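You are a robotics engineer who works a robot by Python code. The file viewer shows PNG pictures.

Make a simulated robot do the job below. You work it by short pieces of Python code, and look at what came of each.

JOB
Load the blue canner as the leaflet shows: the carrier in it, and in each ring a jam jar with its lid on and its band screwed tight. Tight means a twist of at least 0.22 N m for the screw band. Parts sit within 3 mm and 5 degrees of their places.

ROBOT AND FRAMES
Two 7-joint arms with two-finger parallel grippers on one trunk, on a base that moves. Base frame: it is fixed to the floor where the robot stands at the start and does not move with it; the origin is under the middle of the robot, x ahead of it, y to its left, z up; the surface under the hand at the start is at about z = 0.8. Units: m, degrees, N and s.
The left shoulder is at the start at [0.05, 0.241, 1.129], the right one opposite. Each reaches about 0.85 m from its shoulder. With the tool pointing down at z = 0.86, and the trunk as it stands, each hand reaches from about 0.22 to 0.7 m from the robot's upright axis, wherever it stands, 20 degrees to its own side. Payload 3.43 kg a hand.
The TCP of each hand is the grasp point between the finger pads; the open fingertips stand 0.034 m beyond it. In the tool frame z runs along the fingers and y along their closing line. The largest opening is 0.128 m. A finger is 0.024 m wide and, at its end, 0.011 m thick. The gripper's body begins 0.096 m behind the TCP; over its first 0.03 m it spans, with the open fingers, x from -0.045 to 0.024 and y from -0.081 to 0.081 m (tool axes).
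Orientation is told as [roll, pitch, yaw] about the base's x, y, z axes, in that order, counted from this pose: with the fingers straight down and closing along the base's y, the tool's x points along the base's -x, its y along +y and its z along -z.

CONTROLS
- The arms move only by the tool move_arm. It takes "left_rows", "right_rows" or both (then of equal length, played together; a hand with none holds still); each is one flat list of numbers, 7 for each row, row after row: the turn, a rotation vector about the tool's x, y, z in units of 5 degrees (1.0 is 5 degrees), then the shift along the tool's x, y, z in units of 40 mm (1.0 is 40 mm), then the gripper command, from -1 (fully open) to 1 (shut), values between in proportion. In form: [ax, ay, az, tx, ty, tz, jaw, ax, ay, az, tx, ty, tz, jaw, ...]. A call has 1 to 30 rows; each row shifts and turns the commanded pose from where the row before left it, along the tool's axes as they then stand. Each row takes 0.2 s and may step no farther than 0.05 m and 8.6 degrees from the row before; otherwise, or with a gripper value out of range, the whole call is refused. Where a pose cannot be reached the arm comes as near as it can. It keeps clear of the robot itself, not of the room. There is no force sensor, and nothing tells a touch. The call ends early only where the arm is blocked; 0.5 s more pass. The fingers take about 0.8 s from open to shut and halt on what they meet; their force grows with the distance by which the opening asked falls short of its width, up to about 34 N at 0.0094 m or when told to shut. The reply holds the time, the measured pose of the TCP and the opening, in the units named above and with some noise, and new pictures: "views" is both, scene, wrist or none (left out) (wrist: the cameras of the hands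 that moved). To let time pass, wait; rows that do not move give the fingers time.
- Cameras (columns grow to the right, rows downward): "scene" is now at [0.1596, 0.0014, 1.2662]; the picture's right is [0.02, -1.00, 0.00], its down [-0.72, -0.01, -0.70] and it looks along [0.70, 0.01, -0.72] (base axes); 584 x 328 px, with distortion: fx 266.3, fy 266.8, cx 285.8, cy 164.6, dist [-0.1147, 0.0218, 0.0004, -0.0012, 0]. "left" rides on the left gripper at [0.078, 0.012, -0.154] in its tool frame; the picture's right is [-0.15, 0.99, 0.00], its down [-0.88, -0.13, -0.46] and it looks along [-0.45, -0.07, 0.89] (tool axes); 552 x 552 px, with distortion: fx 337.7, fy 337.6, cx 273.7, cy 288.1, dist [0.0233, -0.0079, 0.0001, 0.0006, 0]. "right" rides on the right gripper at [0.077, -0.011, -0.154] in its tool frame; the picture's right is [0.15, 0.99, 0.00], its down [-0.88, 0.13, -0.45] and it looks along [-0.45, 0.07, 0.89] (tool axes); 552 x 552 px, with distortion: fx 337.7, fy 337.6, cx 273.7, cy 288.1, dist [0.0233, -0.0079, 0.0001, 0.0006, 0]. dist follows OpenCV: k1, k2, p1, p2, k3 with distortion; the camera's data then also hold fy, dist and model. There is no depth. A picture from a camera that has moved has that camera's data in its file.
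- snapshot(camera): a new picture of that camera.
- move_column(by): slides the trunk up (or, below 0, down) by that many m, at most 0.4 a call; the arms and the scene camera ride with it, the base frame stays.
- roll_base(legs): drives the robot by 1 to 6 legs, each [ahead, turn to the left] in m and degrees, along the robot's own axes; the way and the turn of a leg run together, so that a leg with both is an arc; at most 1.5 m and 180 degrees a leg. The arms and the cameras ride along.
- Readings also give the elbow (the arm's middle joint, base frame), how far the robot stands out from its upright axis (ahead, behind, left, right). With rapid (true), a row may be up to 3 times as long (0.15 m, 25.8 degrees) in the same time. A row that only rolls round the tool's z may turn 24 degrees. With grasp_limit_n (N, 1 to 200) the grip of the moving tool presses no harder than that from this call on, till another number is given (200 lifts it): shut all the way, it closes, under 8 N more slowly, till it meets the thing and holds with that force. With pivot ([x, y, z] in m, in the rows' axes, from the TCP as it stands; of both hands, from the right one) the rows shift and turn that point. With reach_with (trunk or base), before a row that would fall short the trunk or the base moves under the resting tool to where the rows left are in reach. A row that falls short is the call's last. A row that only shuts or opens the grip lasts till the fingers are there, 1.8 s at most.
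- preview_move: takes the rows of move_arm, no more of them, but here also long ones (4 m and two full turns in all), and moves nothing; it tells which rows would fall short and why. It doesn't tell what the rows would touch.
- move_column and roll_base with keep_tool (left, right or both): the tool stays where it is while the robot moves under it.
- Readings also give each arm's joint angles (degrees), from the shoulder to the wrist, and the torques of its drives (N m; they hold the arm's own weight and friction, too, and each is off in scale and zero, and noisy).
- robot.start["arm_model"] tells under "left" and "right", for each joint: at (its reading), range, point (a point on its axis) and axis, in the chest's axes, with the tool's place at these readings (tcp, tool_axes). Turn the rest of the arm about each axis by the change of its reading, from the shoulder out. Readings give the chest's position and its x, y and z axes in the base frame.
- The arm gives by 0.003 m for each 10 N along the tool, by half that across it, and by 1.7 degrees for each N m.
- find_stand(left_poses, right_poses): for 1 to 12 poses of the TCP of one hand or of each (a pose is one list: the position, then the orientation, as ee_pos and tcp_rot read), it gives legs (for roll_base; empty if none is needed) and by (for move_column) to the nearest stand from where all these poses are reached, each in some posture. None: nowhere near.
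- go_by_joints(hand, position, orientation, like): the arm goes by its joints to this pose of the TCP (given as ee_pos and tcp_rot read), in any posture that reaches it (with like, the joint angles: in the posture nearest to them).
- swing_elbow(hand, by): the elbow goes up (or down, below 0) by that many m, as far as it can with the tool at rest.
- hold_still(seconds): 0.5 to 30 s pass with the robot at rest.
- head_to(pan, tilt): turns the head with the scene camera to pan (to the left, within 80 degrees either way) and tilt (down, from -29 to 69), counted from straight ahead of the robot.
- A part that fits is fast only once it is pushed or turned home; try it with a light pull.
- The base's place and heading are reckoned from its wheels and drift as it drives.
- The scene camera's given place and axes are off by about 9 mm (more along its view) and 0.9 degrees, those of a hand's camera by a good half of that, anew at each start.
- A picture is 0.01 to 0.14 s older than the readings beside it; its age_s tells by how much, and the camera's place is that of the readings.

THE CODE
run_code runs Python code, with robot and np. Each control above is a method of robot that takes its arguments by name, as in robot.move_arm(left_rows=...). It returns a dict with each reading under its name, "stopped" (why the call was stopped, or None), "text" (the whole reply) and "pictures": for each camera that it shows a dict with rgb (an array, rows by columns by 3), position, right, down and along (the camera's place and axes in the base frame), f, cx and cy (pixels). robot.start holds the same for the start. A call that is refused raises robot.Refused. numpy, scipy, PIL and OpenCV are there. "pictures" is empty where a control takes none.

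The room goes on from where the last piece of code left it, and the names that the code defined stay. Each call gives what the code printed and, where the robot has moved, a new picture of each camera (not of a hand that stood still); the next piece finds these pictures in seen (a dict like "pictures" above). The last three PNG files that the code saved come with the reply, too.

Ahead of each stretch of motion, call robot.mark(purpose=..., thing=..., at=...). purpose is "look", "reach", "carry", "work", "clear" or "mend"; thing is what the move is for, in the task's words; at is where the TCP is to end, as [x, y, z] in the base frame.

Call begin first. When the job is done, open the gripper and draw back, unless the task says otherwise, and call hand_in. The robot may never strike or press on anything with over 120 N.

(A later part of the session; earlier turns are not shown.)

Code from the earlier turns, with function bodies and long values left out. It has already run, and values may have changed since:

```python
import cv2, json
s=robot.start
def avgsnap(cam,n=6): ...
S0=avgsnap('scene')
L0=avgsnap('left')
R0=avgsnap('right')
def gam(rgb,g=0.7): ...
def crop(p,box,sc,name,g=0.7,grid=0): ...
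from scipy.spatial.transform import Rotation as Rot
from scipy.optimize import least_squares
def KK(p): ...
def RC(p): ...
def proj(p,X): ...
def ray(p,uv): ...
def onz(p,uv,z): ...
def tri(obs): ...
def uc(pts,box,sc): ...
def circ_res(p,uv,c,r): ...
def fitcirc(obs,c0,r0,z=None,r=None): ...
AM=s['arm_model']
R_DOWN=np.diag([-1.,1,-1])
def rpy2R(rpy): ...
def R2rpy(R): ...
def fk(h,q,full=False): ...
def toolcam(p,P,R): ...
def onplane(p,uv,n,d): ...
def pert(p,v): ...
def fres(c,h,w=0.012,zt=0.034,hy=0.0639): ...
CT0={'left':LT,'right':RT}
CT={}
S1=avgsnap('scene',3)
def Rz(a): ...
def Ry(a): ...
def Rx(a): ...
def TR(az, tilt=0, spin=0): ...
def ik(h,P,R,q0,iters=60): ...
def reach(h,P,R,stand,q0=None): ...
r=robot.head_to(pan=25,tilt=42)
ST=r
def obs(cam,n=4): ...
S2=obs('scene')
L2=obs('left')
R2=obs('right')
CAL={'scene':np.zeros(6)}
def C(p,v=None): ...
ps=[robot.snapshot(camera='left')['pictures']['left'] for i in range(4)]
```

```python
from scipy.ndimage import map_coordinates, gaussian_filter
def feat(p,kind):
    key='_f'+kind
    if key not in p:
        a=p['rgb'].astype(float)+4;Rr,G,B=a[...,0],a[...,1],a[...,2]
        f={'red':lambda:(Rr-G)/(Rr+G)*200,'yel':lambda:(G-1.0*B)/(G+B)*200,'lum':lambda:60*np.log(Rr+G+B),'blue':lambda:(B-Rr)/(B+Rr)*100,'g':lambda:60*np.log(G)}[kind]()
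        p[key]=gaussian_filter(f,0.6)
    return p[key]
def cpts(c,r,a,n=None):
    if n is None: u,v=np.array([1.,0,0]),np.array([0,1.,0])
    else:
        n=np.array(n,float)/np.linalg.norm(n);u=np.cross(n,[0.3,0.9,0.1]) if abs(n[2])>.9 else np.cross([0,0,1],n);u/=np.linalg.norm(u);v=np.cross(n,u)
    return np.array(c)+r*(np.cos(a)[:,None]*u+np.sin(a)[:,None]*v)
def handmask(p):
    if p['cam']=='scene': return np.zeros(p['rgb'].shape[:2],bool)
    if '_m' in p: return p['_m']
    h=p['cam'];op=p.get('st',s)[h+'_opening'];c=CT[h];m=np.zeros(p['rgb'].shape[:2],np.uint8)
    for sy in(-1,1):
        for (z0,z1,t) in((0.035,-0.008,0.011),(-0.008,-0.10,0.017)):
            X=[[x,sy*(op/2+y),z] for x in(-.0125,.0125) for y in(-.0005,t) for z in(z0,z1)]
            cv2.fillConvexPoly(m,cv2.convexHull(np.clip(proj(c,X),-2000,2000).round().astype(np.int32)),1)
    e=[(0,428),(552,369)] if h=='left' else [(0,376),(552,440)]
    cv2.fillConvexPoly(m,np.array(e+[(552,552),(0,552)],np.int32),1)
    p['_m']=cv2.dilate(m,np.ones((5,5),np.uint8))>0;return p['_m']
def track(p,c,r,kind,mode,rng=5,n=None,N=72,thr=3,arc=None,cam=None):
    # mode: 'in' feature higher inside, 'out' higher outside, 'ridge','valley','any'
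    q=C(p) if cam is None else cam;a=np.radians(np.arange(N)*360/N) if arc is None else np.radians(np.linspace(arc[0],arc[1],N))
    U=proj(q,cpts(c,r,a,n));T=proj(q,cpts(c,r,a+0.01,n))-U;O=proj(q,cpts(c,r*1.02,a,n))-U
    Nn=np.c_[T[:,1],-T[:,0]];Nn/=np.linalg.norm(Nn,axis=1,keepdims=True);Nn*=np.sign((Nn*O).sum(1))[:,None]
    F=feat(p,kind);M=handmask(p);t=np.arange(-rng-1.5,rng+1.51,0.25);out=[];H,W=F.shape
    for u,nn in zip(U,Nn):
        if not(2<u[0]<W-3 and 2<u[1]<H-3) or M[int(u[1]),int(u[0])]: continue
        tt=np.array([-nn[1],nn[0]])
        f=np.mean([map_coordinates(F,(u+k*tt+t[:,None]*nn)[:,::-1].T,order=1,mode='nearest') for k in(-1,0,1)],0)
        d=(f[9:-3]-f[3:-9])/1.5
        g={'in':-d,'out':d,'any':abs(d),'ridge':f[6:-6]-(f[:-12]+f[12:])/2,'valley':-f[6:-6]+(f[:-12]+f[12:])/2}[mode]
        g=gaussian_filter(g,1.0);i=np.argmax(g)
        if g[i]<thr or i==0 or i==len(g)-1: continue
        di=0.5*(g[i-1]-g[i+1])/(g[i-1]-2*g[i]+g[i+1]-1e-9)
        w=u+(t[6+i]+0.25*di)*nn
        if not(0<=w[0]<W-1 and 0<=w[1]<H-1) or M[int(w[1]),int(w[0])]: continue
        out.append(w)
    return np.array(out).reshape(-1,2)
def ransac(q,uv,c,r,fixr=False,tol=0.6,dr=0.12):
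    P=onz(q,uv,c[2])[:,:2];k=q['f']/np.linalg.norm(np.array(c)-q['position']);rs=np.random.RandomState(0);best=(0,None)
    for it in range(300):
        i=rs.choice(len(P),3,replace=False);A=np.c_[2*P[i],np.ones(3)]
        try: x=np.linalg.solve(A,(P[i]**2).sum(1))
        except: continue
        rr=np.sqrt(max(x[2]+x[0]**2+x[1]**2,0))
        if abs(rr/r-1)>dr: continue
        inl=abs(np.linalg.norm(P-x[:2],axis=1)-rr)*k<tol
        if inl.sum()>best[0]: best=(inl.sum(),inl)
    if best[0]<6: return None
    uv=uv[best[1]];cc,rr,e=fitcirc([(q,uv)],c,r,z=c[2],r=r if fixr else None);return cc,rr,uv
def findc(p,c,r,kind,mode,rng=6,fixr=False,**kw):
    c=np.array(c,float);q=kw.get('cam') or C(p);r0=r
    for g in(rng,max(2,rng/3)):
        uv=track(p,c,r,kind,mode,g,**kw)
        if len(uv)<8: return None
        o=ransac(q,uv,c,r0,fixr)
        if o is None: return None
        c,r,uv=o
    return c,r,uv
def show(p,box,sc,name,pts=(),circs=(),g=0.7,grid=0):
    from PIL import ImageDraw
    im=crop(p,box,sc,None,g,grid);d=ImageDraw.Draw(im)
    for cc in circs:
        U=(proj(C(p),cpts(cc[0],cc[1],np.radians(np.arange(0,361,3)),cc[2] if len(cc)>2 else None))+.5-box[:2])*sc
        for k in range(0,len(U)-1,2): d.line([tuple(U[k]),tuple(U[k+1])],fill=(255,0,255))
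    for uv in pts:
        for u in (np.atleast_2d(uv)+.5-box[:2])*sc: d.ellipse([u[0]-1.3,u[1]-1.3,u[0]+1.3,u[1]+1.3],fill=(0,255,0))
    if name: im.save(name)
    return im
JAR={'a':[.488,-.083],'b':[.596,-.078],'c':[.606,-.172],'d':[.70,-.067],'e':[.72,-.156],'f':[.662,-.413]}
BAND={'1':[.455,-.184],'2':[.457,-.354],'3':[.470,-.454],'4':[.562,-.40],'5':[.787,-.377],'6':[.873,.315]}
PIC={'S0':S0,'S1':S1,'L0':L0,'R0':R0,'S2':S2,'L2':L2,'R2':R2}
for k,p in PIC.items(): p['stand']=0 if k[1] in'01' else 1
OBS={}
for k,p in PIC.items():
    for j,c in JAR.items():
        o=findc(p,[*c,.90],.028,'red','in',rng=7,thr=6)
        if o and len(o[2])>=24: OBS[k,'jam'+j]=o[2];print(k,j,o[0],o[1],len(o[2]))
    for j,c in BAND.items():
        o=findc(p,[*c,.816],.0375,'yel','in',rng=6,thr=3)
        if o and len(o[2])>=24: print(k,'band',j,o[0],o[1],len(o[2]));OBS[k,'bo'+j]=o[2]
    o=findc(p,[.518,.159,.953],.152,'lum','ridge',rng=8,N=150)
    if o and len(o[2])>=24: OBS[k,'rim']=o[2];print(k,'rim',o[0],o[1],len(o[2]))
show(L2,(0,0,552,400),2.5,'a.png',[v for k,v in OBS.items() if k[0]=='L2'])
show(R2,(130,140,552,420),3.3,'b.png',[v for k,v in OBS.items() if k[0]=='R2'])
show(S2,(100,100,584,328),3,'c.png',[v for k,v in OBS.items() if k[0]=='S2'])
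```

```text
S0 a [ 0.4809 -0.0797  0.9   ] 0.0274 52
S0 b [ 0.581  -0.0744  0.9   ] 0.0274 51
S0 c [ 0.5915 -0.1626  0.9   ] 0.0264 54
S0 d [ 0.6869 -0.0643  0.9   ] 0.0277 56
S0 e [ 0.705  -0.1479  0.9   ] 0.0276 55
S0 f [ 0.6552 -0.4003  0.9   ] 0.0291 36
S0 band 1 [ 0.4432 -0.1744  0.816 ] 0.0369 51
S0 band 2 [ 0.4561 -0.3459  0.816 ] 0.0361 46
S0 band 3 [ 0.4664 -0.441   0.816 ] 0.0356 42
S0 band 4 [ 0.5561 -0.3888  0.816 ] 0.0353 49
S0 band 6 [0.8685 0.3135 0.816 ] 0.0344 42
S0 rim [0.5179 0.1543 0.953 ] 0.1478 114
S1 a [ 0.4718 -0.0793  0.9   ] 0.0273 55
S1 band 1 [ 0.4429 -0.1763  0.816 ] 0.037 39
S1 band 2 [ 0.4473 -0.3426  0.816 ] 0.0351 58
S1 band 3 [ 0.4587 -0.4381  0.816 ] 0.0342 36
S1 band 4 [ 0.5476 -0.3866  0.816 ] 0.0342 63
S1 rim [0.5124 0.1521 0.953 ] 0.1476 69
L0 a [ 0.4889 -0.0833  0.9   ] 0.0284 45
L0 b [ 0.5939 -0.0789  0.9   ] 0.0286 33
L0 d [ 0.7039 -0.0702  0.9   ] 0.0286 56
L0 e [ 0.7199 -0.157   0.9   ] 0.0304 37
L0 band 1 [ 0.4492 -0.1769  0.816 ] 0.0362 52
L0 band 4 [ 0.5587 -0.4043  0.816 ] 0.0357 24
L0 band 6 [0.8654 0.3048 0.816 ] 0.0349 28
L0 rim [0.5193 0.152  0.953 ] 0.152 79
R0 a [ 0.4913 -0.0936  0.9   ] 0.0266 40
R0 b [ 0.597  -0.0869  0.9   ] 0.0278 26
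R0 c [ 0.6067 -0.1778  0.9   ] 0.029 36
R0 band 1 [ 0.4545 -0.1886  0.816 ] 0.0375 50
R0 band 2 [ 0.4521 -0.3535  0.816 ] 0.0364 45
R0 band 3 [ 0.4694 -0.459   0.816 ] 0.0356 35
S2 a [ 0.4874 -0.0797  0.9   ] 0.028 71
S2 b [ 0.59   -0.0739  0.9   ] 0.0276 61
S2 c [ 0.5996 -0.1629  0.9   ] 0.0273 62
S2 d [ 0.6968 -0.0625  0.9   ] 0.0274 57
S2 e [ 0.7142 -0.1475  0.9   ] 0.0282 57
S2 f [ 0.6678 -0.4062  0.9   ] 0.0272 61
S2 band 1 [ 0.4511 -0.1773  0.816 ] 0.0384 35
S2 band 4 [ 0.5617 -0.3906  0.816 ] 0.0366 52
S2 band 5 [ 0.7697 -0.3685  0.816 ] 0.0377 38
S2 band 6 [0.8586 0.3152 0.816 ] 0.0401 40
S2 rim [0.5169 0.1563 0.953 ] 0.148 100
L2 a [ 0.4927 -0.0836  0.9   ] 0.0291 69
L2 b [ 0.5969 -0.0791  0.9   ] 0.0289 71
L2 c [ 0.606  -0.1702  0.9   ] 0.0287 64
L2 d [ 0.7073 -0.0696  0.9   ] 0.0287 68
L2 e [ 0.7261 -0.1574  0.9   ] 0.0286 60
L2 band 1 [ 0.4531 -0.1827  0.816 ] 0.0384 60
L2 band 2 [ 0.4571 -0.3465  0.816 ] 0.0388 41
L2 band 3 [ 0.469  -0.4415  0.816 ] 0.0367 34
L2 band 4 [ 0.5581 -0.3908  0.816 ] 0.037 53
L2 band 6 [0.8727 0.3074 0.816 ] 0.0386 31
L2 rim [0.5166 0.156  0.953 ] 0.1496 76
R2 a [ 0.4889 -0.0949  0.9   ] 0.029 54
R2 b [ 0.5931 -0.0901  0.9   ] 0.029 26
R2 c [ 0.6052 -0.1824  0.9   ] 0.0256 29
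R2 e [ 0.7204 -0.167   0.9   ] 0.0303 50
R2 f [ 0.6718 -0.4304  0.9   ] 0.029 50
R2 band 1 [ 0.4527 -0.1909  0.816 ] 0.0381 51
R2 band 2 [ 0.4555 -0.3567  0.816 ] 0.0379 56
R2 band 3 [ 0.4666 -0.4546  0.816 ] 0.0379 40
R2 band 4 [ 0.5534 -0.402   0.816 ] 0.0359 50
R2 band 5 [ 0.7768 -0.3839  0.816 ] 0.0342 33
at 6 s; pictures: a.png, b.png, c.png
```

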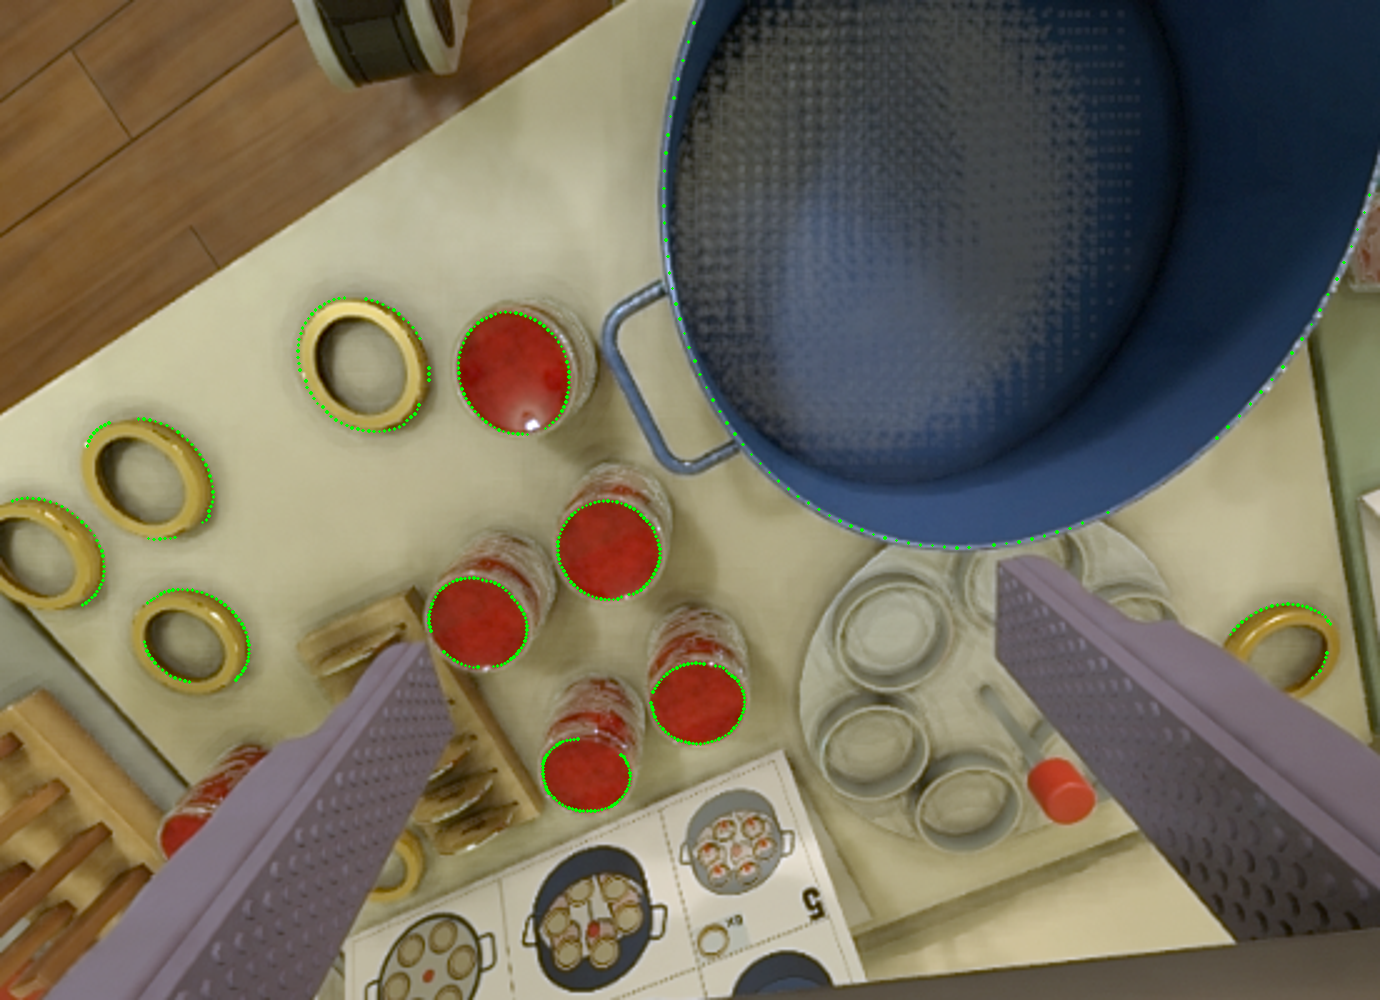

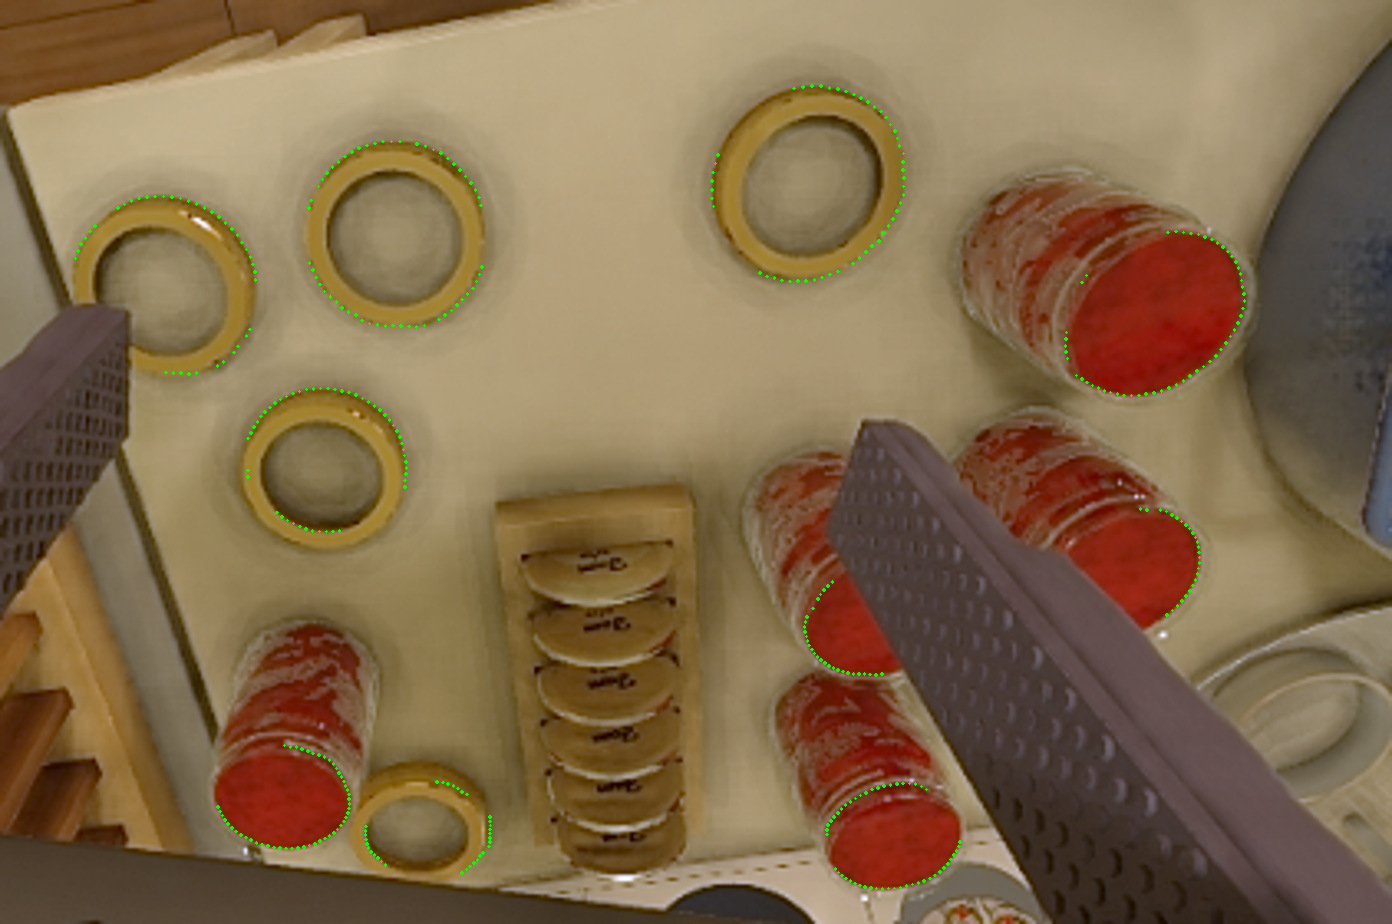

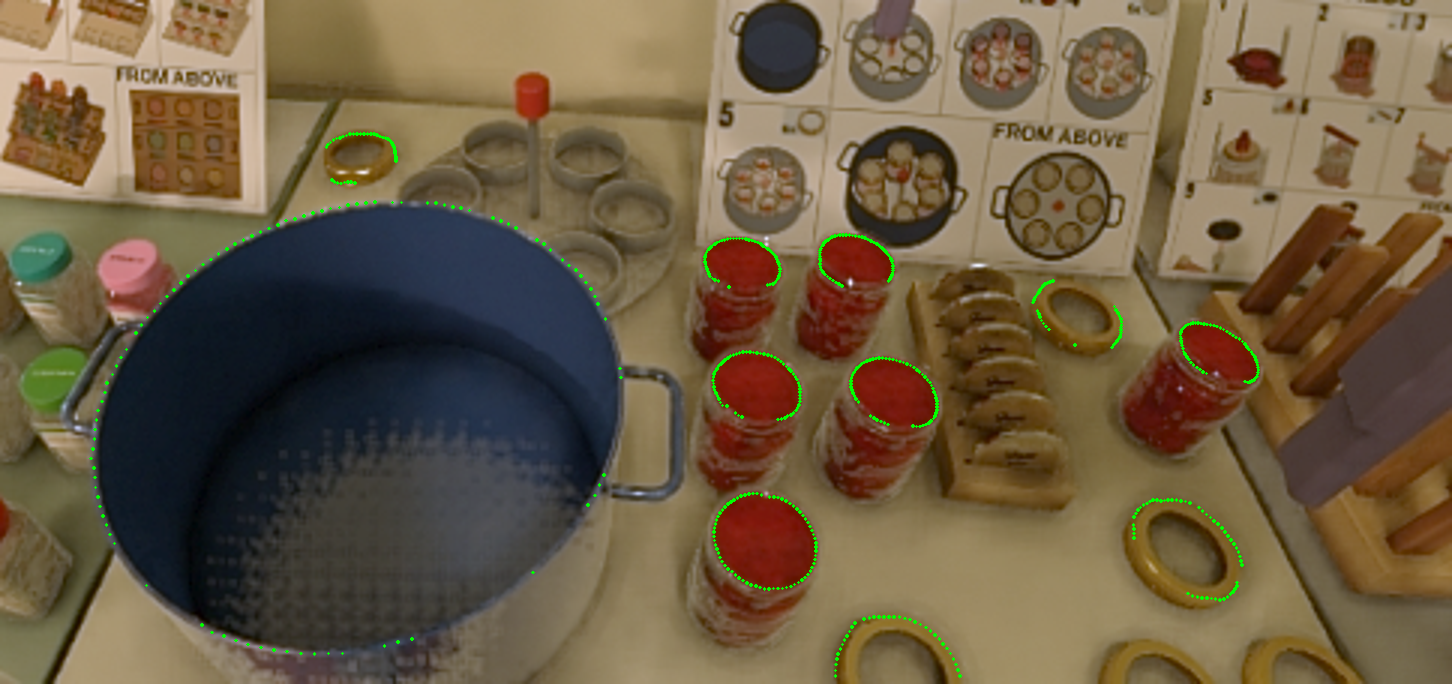

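```python
OBS={k:v for k,v in OBS.items() if not k[1].startswith('bo') and len(v)>=45}
PTS={('L2','knob'):(428.25,320.75),('S2','knob'):(276.9,126.9),('S0','knob'):(245.6,65.6),('L2','post'):(394.25,276.1),('S2','post'):(277.7,171.2),('L0','post'):(311.7,380)}
r1=uc([(205,440),(260,320),(400,268),(520,315),(562,410),(510,540),(360,607),(240,550)],(310,200),8)
r2=uc([(152,820),(210,710),(340,665),(445,700),(488,795),(440,900),(300,957),(185,910)],(310,200),8)
r3=uc([(457,1020),(510,905),(640,858),(745,890),(783,975),(735,1075),(600,1127),(490,1090)],(310,200),8)
OBS['L2','ring0']=r1;OBS['L2','ring1']=r2;OBS['L2','ring2']=r3
OBS['S2','ring1']=uc([(878,495),(905,432),(985,407),(1075,430),(1117,500),(1085,555),(1000,575),(915,553)],(200,115),9)
OBS['S2','ring2']=uc([(758,325),(790,268),(865,246),(945,268),(977,320),(945,375),(865,395),(790,378)],(200,115),9)
OBS['S2','ring3']=uc([(490,305),(525,252),(605,230),(670,245),(680,357),(600,370),(520,350)],(200,115),9)
OBS['L2','plate']=uc([(360,145),(250,250),(150,400),(90,560),(82,700),(130,860),(300,1030),(440,1090),(1030,68),(1150,150),(1255,290)],(310,200),8)
PAR={'jz':.9,'jr':.0285,'rimx':.518,'rimy':.158,'rimz':.953,'rimr':.15,'cx':.826,'cy':.119,'kz':.95,'pz':.805,'cyaw':210/1000,'cR':.094,'rr':.04,'rz':.83,'pr':.143,'fw':.0115,'fz':.0325,'fy':.0639}
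for j,c in JAR.items(): PAR['jx'+j],PAR['jy'+j]=c
for cam in CAL:
    for i in range(6): PAR[cam+str(i)]=CAL[cam][i]
for i in range(4): PAR['st0_%d'%i]=0
def circle_of(nm,P):
    if nm.startswith('jam'): return np.array([P['jx'+nm[3]],P['jy'+nm[3]],P['jz']]),P['jr']
    if nm=='rim': return np.array([P['rimx'],P['rimy'],P['rimz']]),P['rimr']
    if nm.startswith('ring'):
        a=np.radians(P['cyaw']*1000+60*int(nm[4]));return np.array([P['cx']+P['cR']*np.cos(a),P['cy']+P['cR']*np.sin(a),P['rz']]),P['rr']
    if nm=='plate': return np.array([P['cx'],P['cy'],P['pz']]),P['pr']
    if nm.startswith('bi'): return np.array([P['bx'+nm[2]],P['by'+nm[2]],P['bz']]),P['bri']
def point_of(nm,P):
    if nm=='knob': return [P['cx'],P['cy'],P['kz']]
    if nm=='post': return [P['cx'],P['cy'],P['pz']]
    return [P[nm+'x'],P[nm+'y'],P[nm+'z']]
def camP(k,P):
    p=PIC[k];q=C(p,np.array([P[p['cam']+str(i)] for i in range(6)]))
    if 'st%d_0'%p['stand'] in P:
        d=[P['st%d_%d'%(p['stand'],i)] for i in range(4)];M=Rz(np.degrees(d[3]));o=np.array([.12,0,0])
        q['position']=M@(q['position']-o)+o+d[:3]
        for kk in('right','down','along'): q[kk]=M@q[kk]
    if k+'_0' in P: q=C(q,np.array([P[k+'_%d'%i] for i in range(6)]))
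    return q
_ud={}
def nrm(k,nm,uv):
    key=(k,nm,len(uv),float(np.sum(uv)))
    if key not in _ud:
        p=PIC[k];n=cv2.undistortPointsIter(np.array(uv,float).reshape(-1,1,2),KK(p),np.array(p['dist'],float),None,None,(3,50,1e-9)).reshape(-1,2);_ud[key]=np.c_[n,np.ones(len(n))]
    return _ud[key]
EXTRA=[]
def BA(verbose=True,fixed=()):
    for k in PIC:
        for i in range(6): PAR.setdefault(k+'_%d'%i,0.)
    keys=[k for k in PAR if k not in fixed];x0=np.array([PAR[k] for k in keys],float)
    def res(x,det=False):
        P=dict(PAR);P.update(zip(keys,x));cams={k:camP(k,P) for k in PIC};out={}
        for (k,nm),uv in OBS.items():
            q=cams[k];c,r=circle_of(nm,P);d=nrm(k,nm,uv)@np.array([q['right'],q['down'],q['along']]);t=(c[2]-q['position'][2])/d[:,2]
            X=q['position']+d*t[:,None];out[k,nm]=(np.linalg.norm(X[:,:2]-c[:2],axis=1)-r)/t*q['f']*min(1,np.sqrt(10/len(uv)))/0.4
        for (k,nm),uv in PTS.items(): out[k,nm]=(proj(cams[k],point_of(nm,P))[0]-uv)/0.6
        for h in('left','right'):
            v=np.array([P[h+str(i)] for i in range(6)]);out['f',h]=fres(C(dict(CTN[h],cam=h),v),h,P['fw'],P['fz'],P['fy'])/0.6
            out['p',h]=np.r_[v[:3]/.005,v[3:]/.007]
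        v=np.array([P['scene'+str(i)] for i in range(6)]);out['p','scene']=np.r_[v[:3]/.008,v[3:]/.012]
        out['p','f']=np.array([(P['fw']-.012)/.001,(P['fz']-.034)/.0015,(P['fy']-.0639)/.002])
        out['p','st']=np.array([P[k]/(.004 if k[-1]!='2' else .0007) for k in P if k.startswith('st')])
        out['p','pic']=np.array([P[k+'_%d'%i]/(.0005 if i<3 else .0015) for k in PIC for i in range(6)])
        for i,e in enumerate(EXTRA): out['e',i]=np.atleast_1d(e(P))
        return out if det else np.concatenate(list(out.values()))
    o=least_squares(res,x0,x_scale=1e-3,loss='soft_l1',f_scale=1.5,max_nfev=25);PAR.update(zip(keys,o.x))
    sd=np.sqrt(np.diag(np.linalg.pinv(o.jac.T@o.jac)))
    for cam in CAL: CAL[cam]=np.array([PAR[cam+str(i)] for i in range(6)])
    for h in('left','right'): CT[h]=C(dict(CTN[h],cam=h))
    if verbose:
        print(' '.join('%s=%.1f(%.1f)'%(k,PAR[k]*1000,e*1000) for k,e in zip(keys,sd) if k.split('_')[0] not in PIC))
        print({k:round(float(np.sqrt((v**2).sum())),1) for k,v in res(o.x,True).items()})
def nomcam(h):
    # nominal mount, from the task's numbers refined with the readings
    a=dict(CT0[h]);a['position']=np.array([.078,.012,-.154]) if h=='left' else np.array([.077,-.011,-.154]);return a
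CTN={h:nomcam(h) for h in CT0}
for p in(L2,R2):
    h=p['cam'];t=toolcam(p,np.array(p['st'][h+'_ee_pos']),rpy2R(p['st'][h+'_tcp_rot']));print({k:t[k] for k in('position','right','down','along')})
BA()
```

```text
{'position': array([ 0.0771,  0.0116, -0.1542]), 'right': array([-0.1461,  0.9893,  0.0004]), 'down': array([-0.8803, -0.1298, -0.4561]), 'along': array([-0.4512, -0.067 ,  0.8899])}
{'position': array([ 0.0771, -0.0113, -0.1546]), 'right': array([ 0.1473,  0.9891, -0.001 ]), 'down': array([-0.8809,  0.1308, -0.4548]), 'along': array([-0.4497,  0.0678,  0.8906])}
jz=885.3(2.7) jr=29.6(0.1) rimx=513.9(1.4) rimy=154.3(1.1) rimz=957.2(2.5) rimr=148.9(0.5) cx=825.7(2.7) cy=116.2(1.3) kz=956.7(3.0) pz=802.3(3.6) cyaw=213.9(0.2) cR=93.4(0.6) rr=39.2(0.2) rz=821.3(3.4) pr=139.0(0.8) fw=11.4(0.2) fz=33.7(1.4) fy=63.5(0.8) jxa=492.0(1.3) jya=-86.6(0.8) jxb=599.1(1.5) jyb=-81.8(0.8) jxc=608.8(1.6) jyc=-175.6(0.8) jxd=712.1(1.8) jyd=-71.5(0.8) jxe=731.0(1.9) jye=-161.5(0.9) jxf=680.6(1.9) jyf=-434.1(1.4) scene0=-2.4(1.1) scene1=-0.8(1.3) scene2=-10.1(1.9) scene3=-0.8(1.7) scene4=-11.3(1.9) scene5=-2.7(1.8) left0=-6.8(0.4) left1=1.6(0.7) left2=10.4(2.1) left3=-2.5(1.7) left4=-3.2(2.0) left5=-5.1(1.7) right0=-3.5(0.4) right1=-3.4(0.7) right2=6.4(2.2) right3=-8.1(2.3) right4=2.1(2.3) right5=6.7(1.7) st0_0=-2.0(0.8) st0_1=2.6(1.0) st0_2=0.1(0.5) st0_3=0.7(1.7)
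{('S0', 'jama'): 2.3, ('S0', 'jamb'): 2.2, ('S0', 'jamc'): 5.1, ('S0', 'jamd'): 2.7, ('S0', 'jame'): 2.6, ('S0', 'rim'): 2.2, ('S1', 'jama'): 2.0, ('S1', 'rim'): 2.0, ('L0', 'jama'): 2.5, ('L0', 'jamd'): 2.2, ('L0', 'rim'): 3.4, ('S2', 'jama'): 2.4, ('S2', 'jamb'): 3.6, ('S2', 'jamc'): 4.1, ('S2', 'jamd'): 3.2, ('S2', 'jame'): 3.3, ('S2', 'jamf'): 3.9, ('S2', 'rim'): 2.8, ('L2', 'jama'): 3.1, ('L2', 'jamb'): 1.8, ('L2', 'jamc'): 2.3, ('L2', 'jamd'): 2.2, ('L2', 'jame'): 2.6, ('L2', 'rim'): 4.1, ('R2', 'jama'): 3.6, ('R2', 'jame'): 8.8, ('R2', 'jamf'): 2.3, ('L2', 'ring0'): 2.8, ('L2', 'ring1'): 1.4, ('L2', 'ring2'): 1.0, ('S2', 'ring1'): 1.9, ('S2', 'ring2'): 3.7, ('S2', 'ring3'): 3.1, ('L2', 'plate'): 3.8, ('L2', 'knob'): 0.3, ('S2', 'knob'): 0.4, ('S0', 'knob'): 0.5, ('L2', 'post'): 0.7, ('S2', 'post'): 0.5, ('L0', 'post'): 0.6, ('f', 'left'): 2.6, ('p', 'left'): 2.7, ('f', 'right'): 3.4, ('p', 'right'): 2.2, ('p', 'scene'): 1.6, ('p', 'f'): 0.7, ('p', 'st'): 0.9, ('p', 'pic'): 3.6}
at 6 s; pictures: none, as the robot has not moved
```

```python
from scipy.spatial.transform import Slerp
def meas(h,st=None):
    st=st or ST; return np.array(st[h+'_ee_pos'],float),rpy2R(st[h+'_tcp_rot'])
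CMD={h:list(meas(h))+[0.128] for h in('left','right')}
def jawv(o): return float(np.clip(1-o/0.064,-1,1))
def plan(h,keys,v=0.04,w=8.0,blend=0.04,start=None,acc=2.0):
    # keys: list of (P,R,opening); None keeps the one before. Returns the poses, row by row
    K=[list(start or CMD[h])]
    for k in keys:
        k=list(k)+[None]*(3-len(k));K.append([K[-1][i] if k[i] is None else (np.array(k[i],float) if i<2 else k[i]) for i in range(3)])
    c=[0.]
    for a,b in zip(K,K[1:]):
        c.append(c[-1]+max(np.linalg.norm(b[0]-a[0])/v,np.degrees(Rot.from_matrix(a[1].T@b[1]).magnitude())/w,1e-3))
    c=np.array(c);ds=0.02;n=int(np.ceil(c[-1]/ds))+1;u=np.linspace(0,c[-1],n)
    Pd=np.stack([np.interp(u,c,[k[0][i] for k in K]) for i in range(3)],1);Od=np.interp(u,c,[k[2] for k in K])
    Q=Slerp(c,Rot.from_matrix([k[1] for k in K]))(u).as_quat()
    for i in range(1,n):
        if Q[i]@Q[i-1]<0: Q[i]*=-1
    m=min(int(blend/v/ds),n-1)
    if m>0 and len(K)>2:
        def sm(A):
            B=np.r_[2*A[0]-A[m:0:-1],A,2*A[-1]-A[-2:-m-2:-1]];ker=np.ones(2*m+1)/(2*m+1)
            return np.stack([np.convolve(B[:,i],ker,'valid') for i in range(A.shape[1])],1)
        Pd=sm(Pd);Q=sm(Q)
    Lc=c[-1];ta=min(acc,np.sqrt(Lc*acc));N=max(1,int(np.ceil(Lc+ta-1e-6) if Lc>=acc else np.ceil(2*ta)));ta=min(ta,N/2);vv=Lc/(N-ta)
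    t=np.arange(1,N+1.);sN=np.where(t<ta,vv*t*t/(2*ta),np.where(t>N-ta,Lc-vv*(N-t)**2/(2*ta),vv*(t-ta/2)))
    out=[]
    for x in sN:
        out.append([np.array([np.interp(x,u,Pd[:,i]) for i in range(3)]),Rot.from_quat([np.interp(x,u,Q[:,i]) for i in range(4)]).as_matrix(),float(np.interp(x,u,Od))])
    out[-1]=list(K[-1]);return out
def torows(start,poses):
    rows=[];P,R=start[0],start[1]
    for p,r,o in poses:
        rows+=list(np.degrees(Rot.from_matrix(R.T@r).as_rotvec())/5)+list(R.T@(p-P)/0.04)+[jawv(o)];P,R=p,r
    return [round(float(x),5) for x in rows]
LOG=[]
def status(h):
    P,R=meas(h);e=P-CMD[h][0];er=np.degrees(Rot.from_matrix(R@CMD[h][1].T).as_rotvec())
    return '%s t=%.1f pos %s rot %s open %.4f | err mm %s deg %s | q %s tq %s'%(h,ST['time_s'],P,ST[h+'_tcp_rot'],ST[h+'_opening'],np.round(e*1000,1),np.round(er,1),np.round(ST[h+'_joint angles']).astype(int).tolist(),ST[h+'_joint torques'])
def run(h,poses,quiet=False,**kw):
    global ST
    for i in range(0,len(poses),30):
        ch=poses[i:i+30];ST=robot.move_arm(**{h+'_rows':torows(CMD[h],ch)},**kw);CMD[h]=list(ch[-1])
        LOG.append((h,[np.array(x) for x in CMD[h]],{k:v for k,v in ST.items() if k not in('pictures','text')}))
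        if ST['stopped']:
            print('STOPPED',ST['text']);CMD[h][:2]=meas(h);raise RuntimeError('stopped')
    if not quiet: print(status(h))
    return ST
def prev(h,poses,start=None):
    st=start or CMD[h];k=max(1,int(np.ceil(len(poses)/30)));ps=poses[::-1][::k][::-1]
    print(len(poses),'rows:',robot.preview_move(**{h+'_rows':torows(CMD[h],ps)})['text'])
knob=np.array([.8257,.1162,.943]);Rk=TR(-10,18,180)
pre=knob-Rk[:,2]*0.11
p1=plan('left',[([.68,.055,1.15],TR(-10,9,88),0.10),(pre,Rk,0.07)],w=8.4)
prev('left',p1+plan('left',[(knob-Rk[:,2]*0.01,),(knob+[0,0,.18],),([.514,.154,1.125],),([.514,.154,.96],)],start=p1[-1]))
```

```text
46 rows: left hand would fall short: row 23 (row 23: joint 4 at its end (1 is at the shoulder); short by 0.04 m and 0.0 degrees; the last pose is in reach with the trunk moved by -0.05 m; with reach_with the robot looks for a place from which the rows are in reach)
at 6 s; pictures: scene
```

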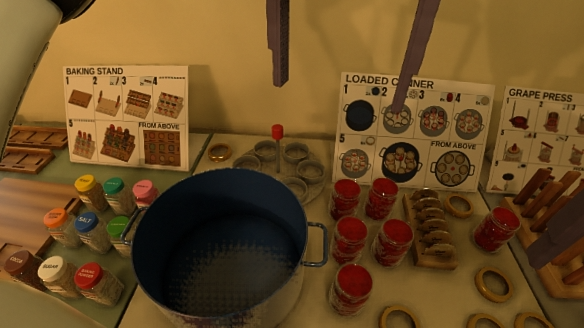

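```python
for az,tl in((20,15),(30,16),(-30,14)):
    Rk=TR(az,tl,180);pre=knob-Rk[:,2]*0.11
    p1=plan('left',[([.68,.055,1.15],TR(az,tl/2,(-14.6+az+180)/2-az),0.10),(pre,Rk,0.07)],w=8.4)
    print(az,tl);prev('left',p1+plan('left',[(knob-Rk[:,2]*0.01,),(knob+[0,0,.19],),([.514,.154,1.135],),([.505,.154,.95],)],start=p1[-1]))
```

```text
20 15
50 rows: every row is in reach
30 16
51 rows: every row is in reach
-30 14
44 rows: every row is in reach
at 6 s; pictures: scene
```

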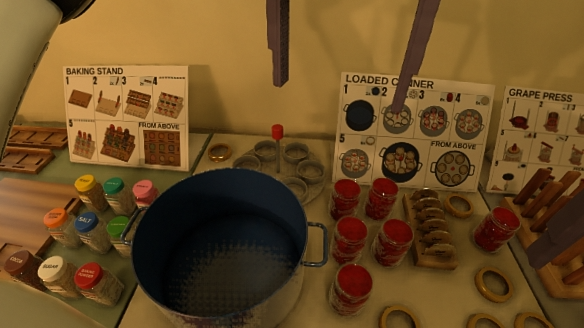

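```python
robot.mark(purpose='reach',thing='carrier',at=knob.tolist())
run('left',p1)
L3=obs('left');S3=obs('scene')
def addpic(k,p,stand): p['stand']=stand;PIC[k]=p
addpic('L3',L3,1);addpic('S3',S3,1)
cs=[circle_of(n,PAR) for n in ['rim','plate']+['ring%d'%i for i in range(6)]+['jam'+j for j in JAR]]+[([PAR['cx'],PAR['cy'],PAR['kz']],.014)]
show(L3,(0,0,552,440),2.8,'a.png',circs=cs,grid=50)
```

```text
left t=11.0 pos [0.8038 0.1303 1.0512] rot [-0.1, 14.0, 149.9] open 0.0700 | err mm [1.1 0.8 1.5] deg [ 0.1 -0.  -0.1] | q [114, 36, -118, 64, -69, 73, 7] tq [15.7, -1.67, 4.79, -2.49, -0.2, -0.5, -0.1]
at 11 s; pictures: scene, left, a.png
```

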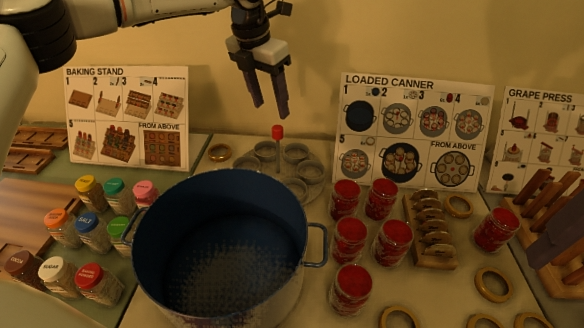

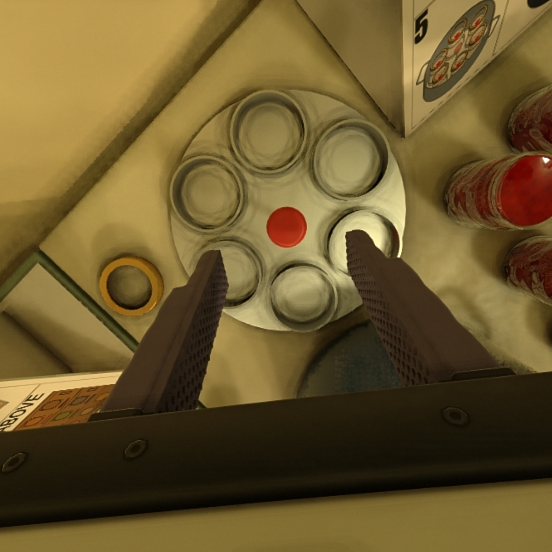

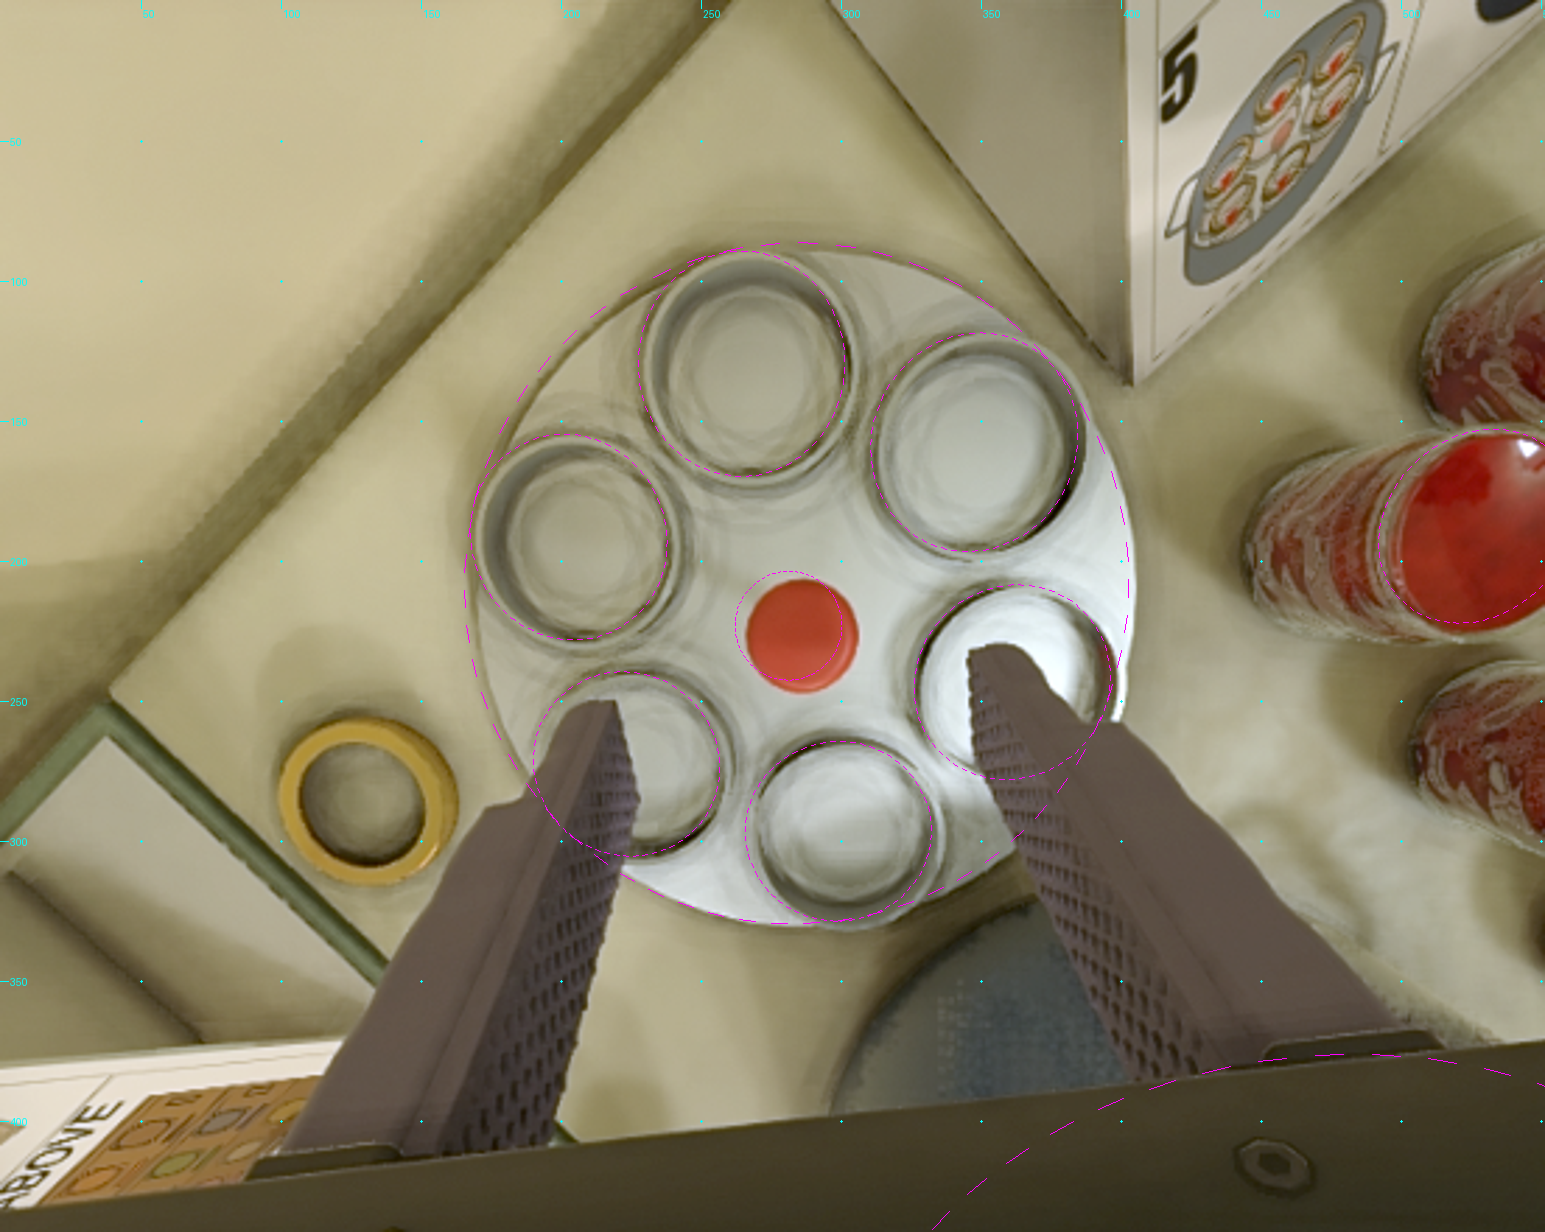

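```python
o=findc(L3,[PAR['cx'],PAR['cy'],PAR['kz']],.014,'red','in',rng=8);print(o[:2],len(o[2]));PTS['L3','knob']=proj(C(L3),o[0])[0];kn=o
sh=np.array([-0.001,-0.003,0])
for i in range(6):
    c,r=circle_of('ring%d'%i,PAR);o=findc(L3,c+sh,r,'lum','ridge',rng=2.5,thr=1.5)
    if o: print(i,o[0],o[1],len(o[2]));OBS['L3','ring%d'%i]=o[2]
c,r=circle_of('plate',PAR);o=findc(L3,c+sh,r,'blue','in',rng=3,thr=1,N=150);print(o[:2],len(o[2]));OBS['L3','plate']=o[2]
show(L3,(160,80,420,340),5,'a.png',[v for k,v in OBS.items() if k[0]=='L3']+[kn[2]],grid=20)
crop(L3,(190,215,400,310),7,'b.png',grid=10)
```

```text
(array([0.8212, 0.1151, 0.9567]), 0.0146) 72
0 [0.7437 0.0623 0.8213] 0.0395 44
1 [0.8282 0.0207 0.8213] 0.0394 72
2 [0.906  0.0733 0.8213] 0.0395 72
3 [0.8993 0.167  0.8213] 0.0393 72
4 [0.8151 0.2079 0.8213] 0.0393 42
5 [0.7369 0.1556 0.8213] 0.0395 64
(array([0.8214, 0.1141, 0.8023]), 0.1381) 95
at 11 s; pictures: a.png, b.png
```

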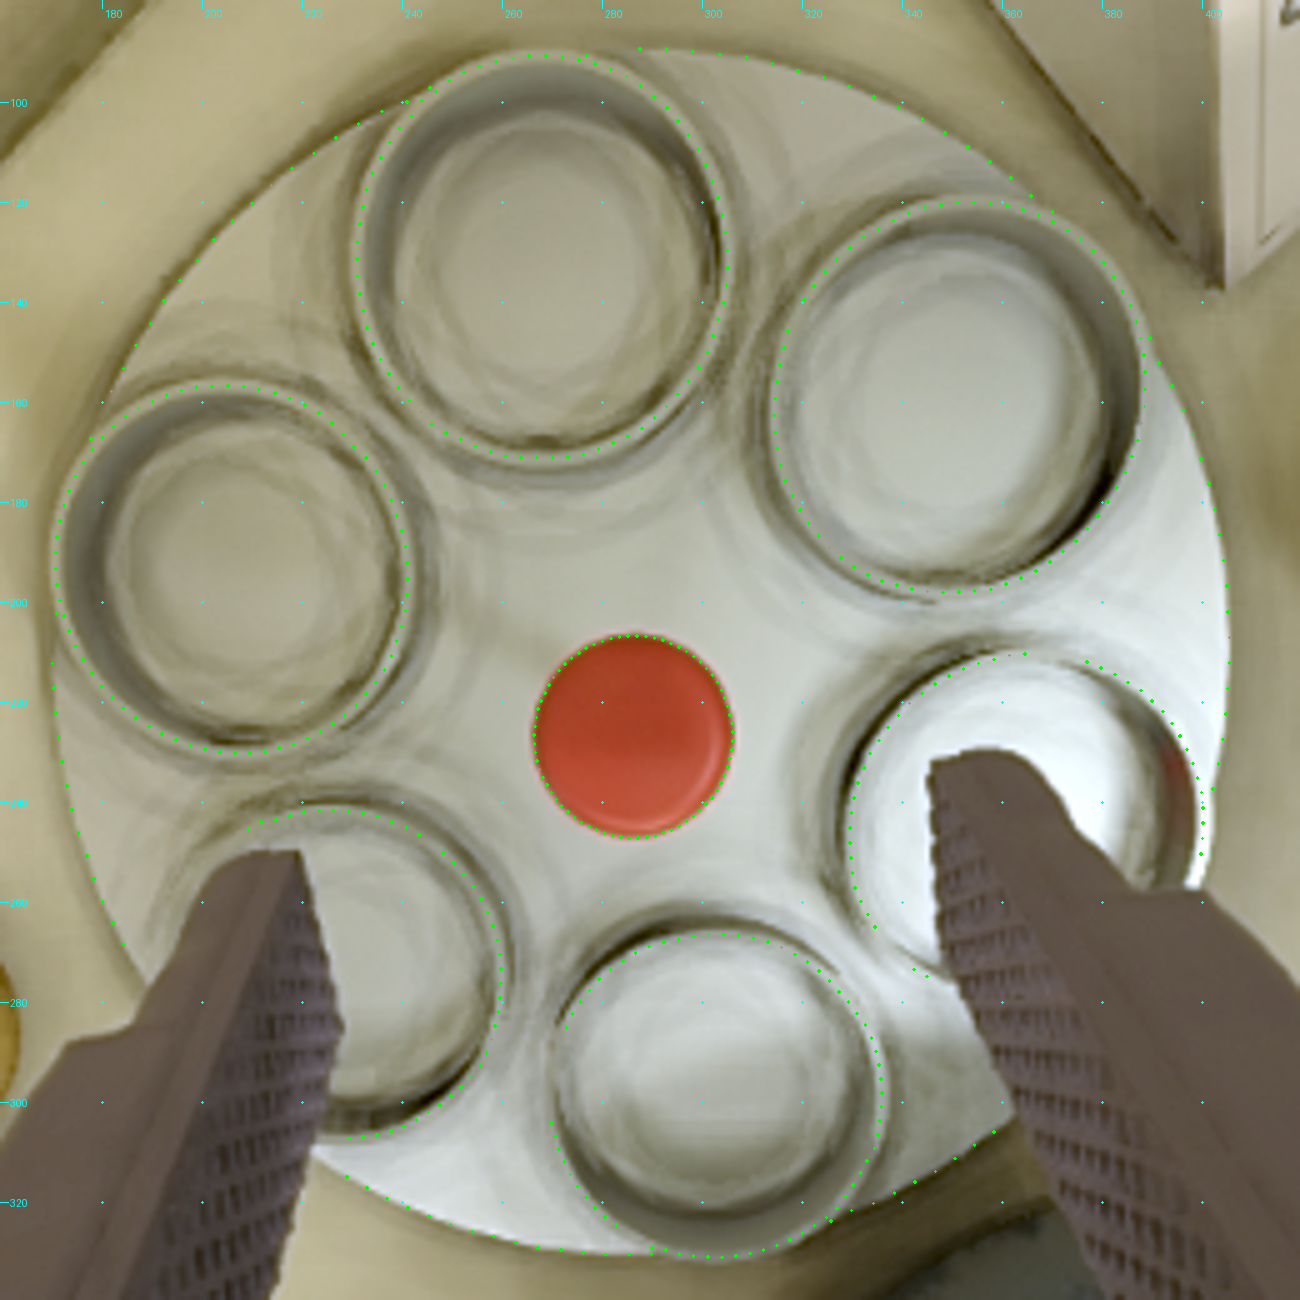

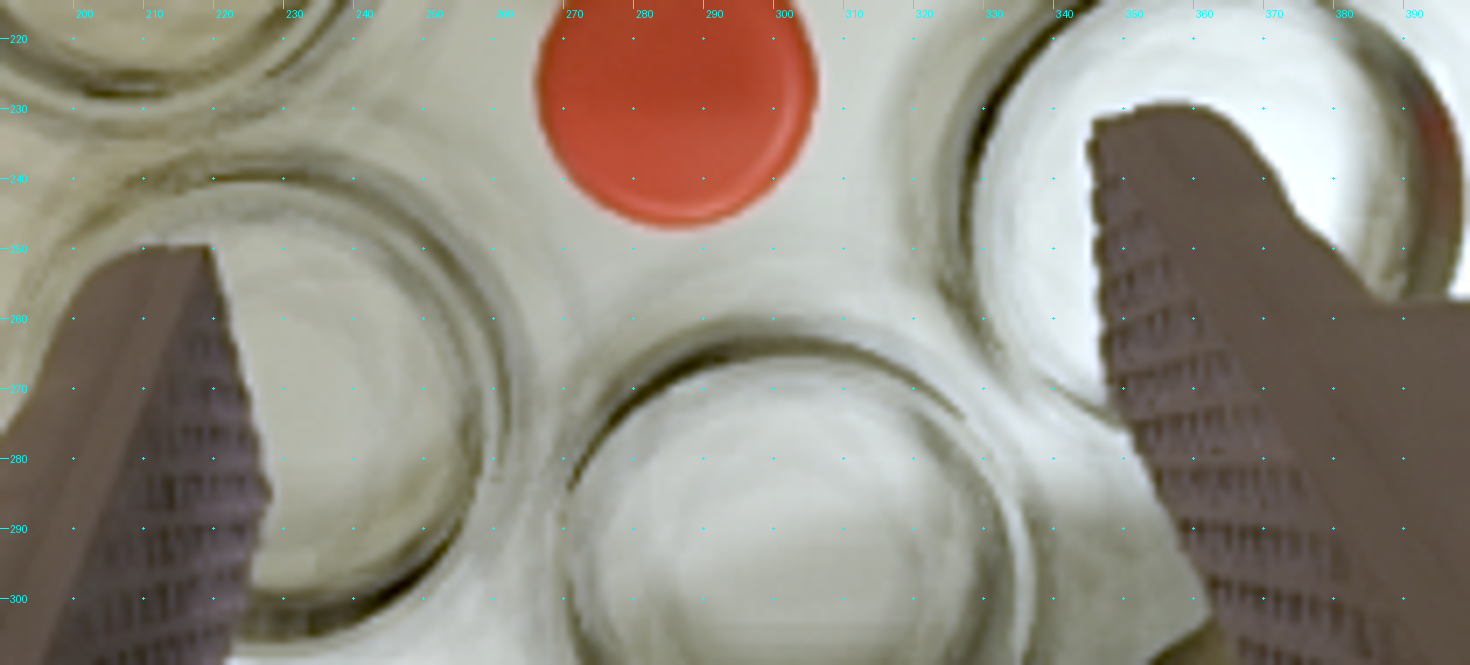

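```python
def tipfn(h,op,pts):
    def f(P):
        c=C(dict(CTN[h],cam=h),np.array([P[h+str(i)] for i in range(6)]));hy=op/2+P['fy']-.0639
        return np.concatenate([(proj(c,[sx*P['fw'],sy*hy,P['fz']])[0]-uv)/(.5 if sx>0 else 1.2) for (sx,sy),uv in pts.items()])
    return f
EXTRA.append(tipfn('left',.0700,{(1,-1):(219.8,249.6),(-1,-1):(227.5,285.2),(1,1):(345.6,231.9),(-1,1):(348.3,270.5)}))
del OBS['R2','jame']
o=findc(L3,circle_of('jamd',PAR)[0]+sh,.0296,'red','in',rng=6,thr=6);print(o[:2],len(o[2]))
BA()
```

```text
(array([ 0.7079, -0.0732,  0.8853]), 0.0303) 35
jz=889.4(1.8) jr=29.4(0.1) rimx=512.3(0.7) rimy=152.9(0.8) rimz=960.8(1.8) rimr=148.3(0.4) cx=822.4(0.7) cy=115.1(0.6) kz=961.0(1.9) pz=806.1(1.9) cyaw=214.0(0.1) cR=93.2(0.3) rr=39.2(0.1) rz=826.3(1.8) pr=137.7(0.4) fw=11.6(0.1) fz=34.5(1.3) fy=64.6(0.4) jxa=490.6(0.7) jya=-87.1(0.7) jxb=597.4(0.7) jyb=-82.1(0.6) jxc=607.2(0.8) jyc=-175.6(0.7) jxd=710.0(0.9) jyd=-71.9(0.6) jxe=729.2(1.0) jye=-161.2(0.7) jxf=678.3(1.2) jyf=-433.7(1.2) scene0=-2.1(1.0) scene1=-1.5(1.2) scene2=-12.2(1.4) scene3=-1.4(1.6) scene4=-11.4(1.7) scene5=-2.1(1.8) left0=-6.8(0.3) left1=1.3(0.6) left2=7.8(1.4) left3=-1.7(1.2) left4=-2.4(1.5) left5=-4.1(1.4) right0=-3.3(0.4) right1=-3.5(0.7) right2=3.4(1.5) right3=-7.8(2.4) right4=3.2(2.3) right5=5.4(1.6) st0_0=-1.6(0.8) st0_1=1.5(1.0) st0_2=0.1(0.5) st0_3=1.3(1.7)
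{('S0', 'jama'): 2.2, ('S0', 'jamb'): 2.1, ('S0', 'jamc'): 4.8, ('S0', 'jamd'): 2.7, ('S0', 'jame'): 2.6, ('S0', 'rim'): 2.4, ('S1', 'jama'): 2.1, ('S1', 'rim'): 2.1, ('L0', 'jama'): 2.2, ('L0', 'jamd'): 2.0, ('L0', 'rim'): 3.4, ('S2', 'jama'): 2.4, ('S2', 'jamb'): 3.2, ('S2', 'jamc'): 3.7, ('S2', 'jamd'): 2.9, ('S2', 'jame'): 3.2, ('S2', 'jamf'): 3.0, ('S2', 'rim'): 3.0, ('L2', 'jama'): 3.4, ('L2', 'jamb'): 2.0, ('L2', 'jamc'): 2.2, ('L2', 'jamd'): 2.1, ('L2', 'jame'): 2.1, ('L2', 'rim'): 4.5, ('R2', 'jama'): 4.2, ('R2', 'jamf'): 2.2, ('L2', 'ring0'): 2.4, ('L2', 'ring1'): 1.9, ('L2', 'ring2'): 1.2, ('S2', 'ring1'): 2.1, ('S2', 'ring2'): 3.6, ('S2', 'ring3'): 3.5, ('L2', 'plate'): 4.7, ('L3', 'ring0'): 1.8, ('L3', 'ring1'): 1.6, ('L3', 'ring2'): 1.6, ('L3', 'ring3'): 0.9, ('L3', 'ring4'): 1.5, ('L3', 'ring5'): 2.6, ('L3', 'plate'): 2.0, ('L2', 'knob'): 0.5, ('S2', 'knob'): 0.3, ('S0', 'knob'): 0.3, ('L2', 'post'): 0.8, ('S2', 'post'): 0.5, ('L0', 'post'): 1.1, ('L3', 'knob'): 1.0, ('f', 'left'): 2.8, ('p', 'left'): 2.2, ('f', 'right'): 3.3, ('p', 'right'): 1.9, ('p', 'scene'): 1.8, ('p', 'f'): 0.6, ('p', 'st'): 0.7, ('p', 'pic'): 4.2, ('e', 0): 1.5}
at 11 s; pictures: none, as the robot has not moved
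```

```python
knob=np.array([.8224,.1151,.950])
robot.mark(purpose='reach',thing='carrier',at=knob.tolist())
run('left',plan('left',[(knob,Rk,0.05)],v=0.03))
def grip(h,o=0.0,n=1,**kw): return run(h,[[CMD[h][0],CMD[h][1],o]]*n,**kw)
grip('left',0.0)
robot.mark(purpose='carry',thing='carrier',at=[.5123,.1529,.953])
run('left',plan('left',[(knob+[0,0.002,.04],),(knob+[-.005,.01,.19],)],v=0.03))
L4=obs('left');S4=obs('scene')
crop(S4,(160,0,400,230),5,'a.png',grid=20)
```

```text
left t=13.2 pos [0.8229 0.1146 0.9502] rot [-0.3, 14.1, 149.9] open 0.0496 | err mm [ 0.5 -0.5  0.2] deg [ 0.2 -0.2 -0. ] | q [103, 33, -118, 59, -71, 64, 6] tq [16.15, -1.1, 4.35, -2.72, -0.03, -0.44, -0.03]
left t=13.8 pos [0.8228 0.1143 0.9501] rot [-0.2, 14.1, 149.9] open 0.0293 | err mm [ 0.4 -0.8  0.1] deg [ 0.1 -0.2 -0.1] | q [103, 33, -118, 59, -71, 64, 6] tq [16.18, -0.98, 4.29, -2.63, -0.12, -0.38, 0.0]
left t=16.3 pos [0.8183 0.125  1.1412] rot [-0.2, 14.1, 150.0] open 0.0293 | err mm [ 0.9 -0.1  1.2] deg [ 0.1 -0.2  0. ] | q [119, 28, -115, 47, -65, 86, 0] tq [19.37, -1.79, 4.44, -3.89, -0.04, -0.81, -0.05]
at 16 s; pictures: scene, left, a.png
```

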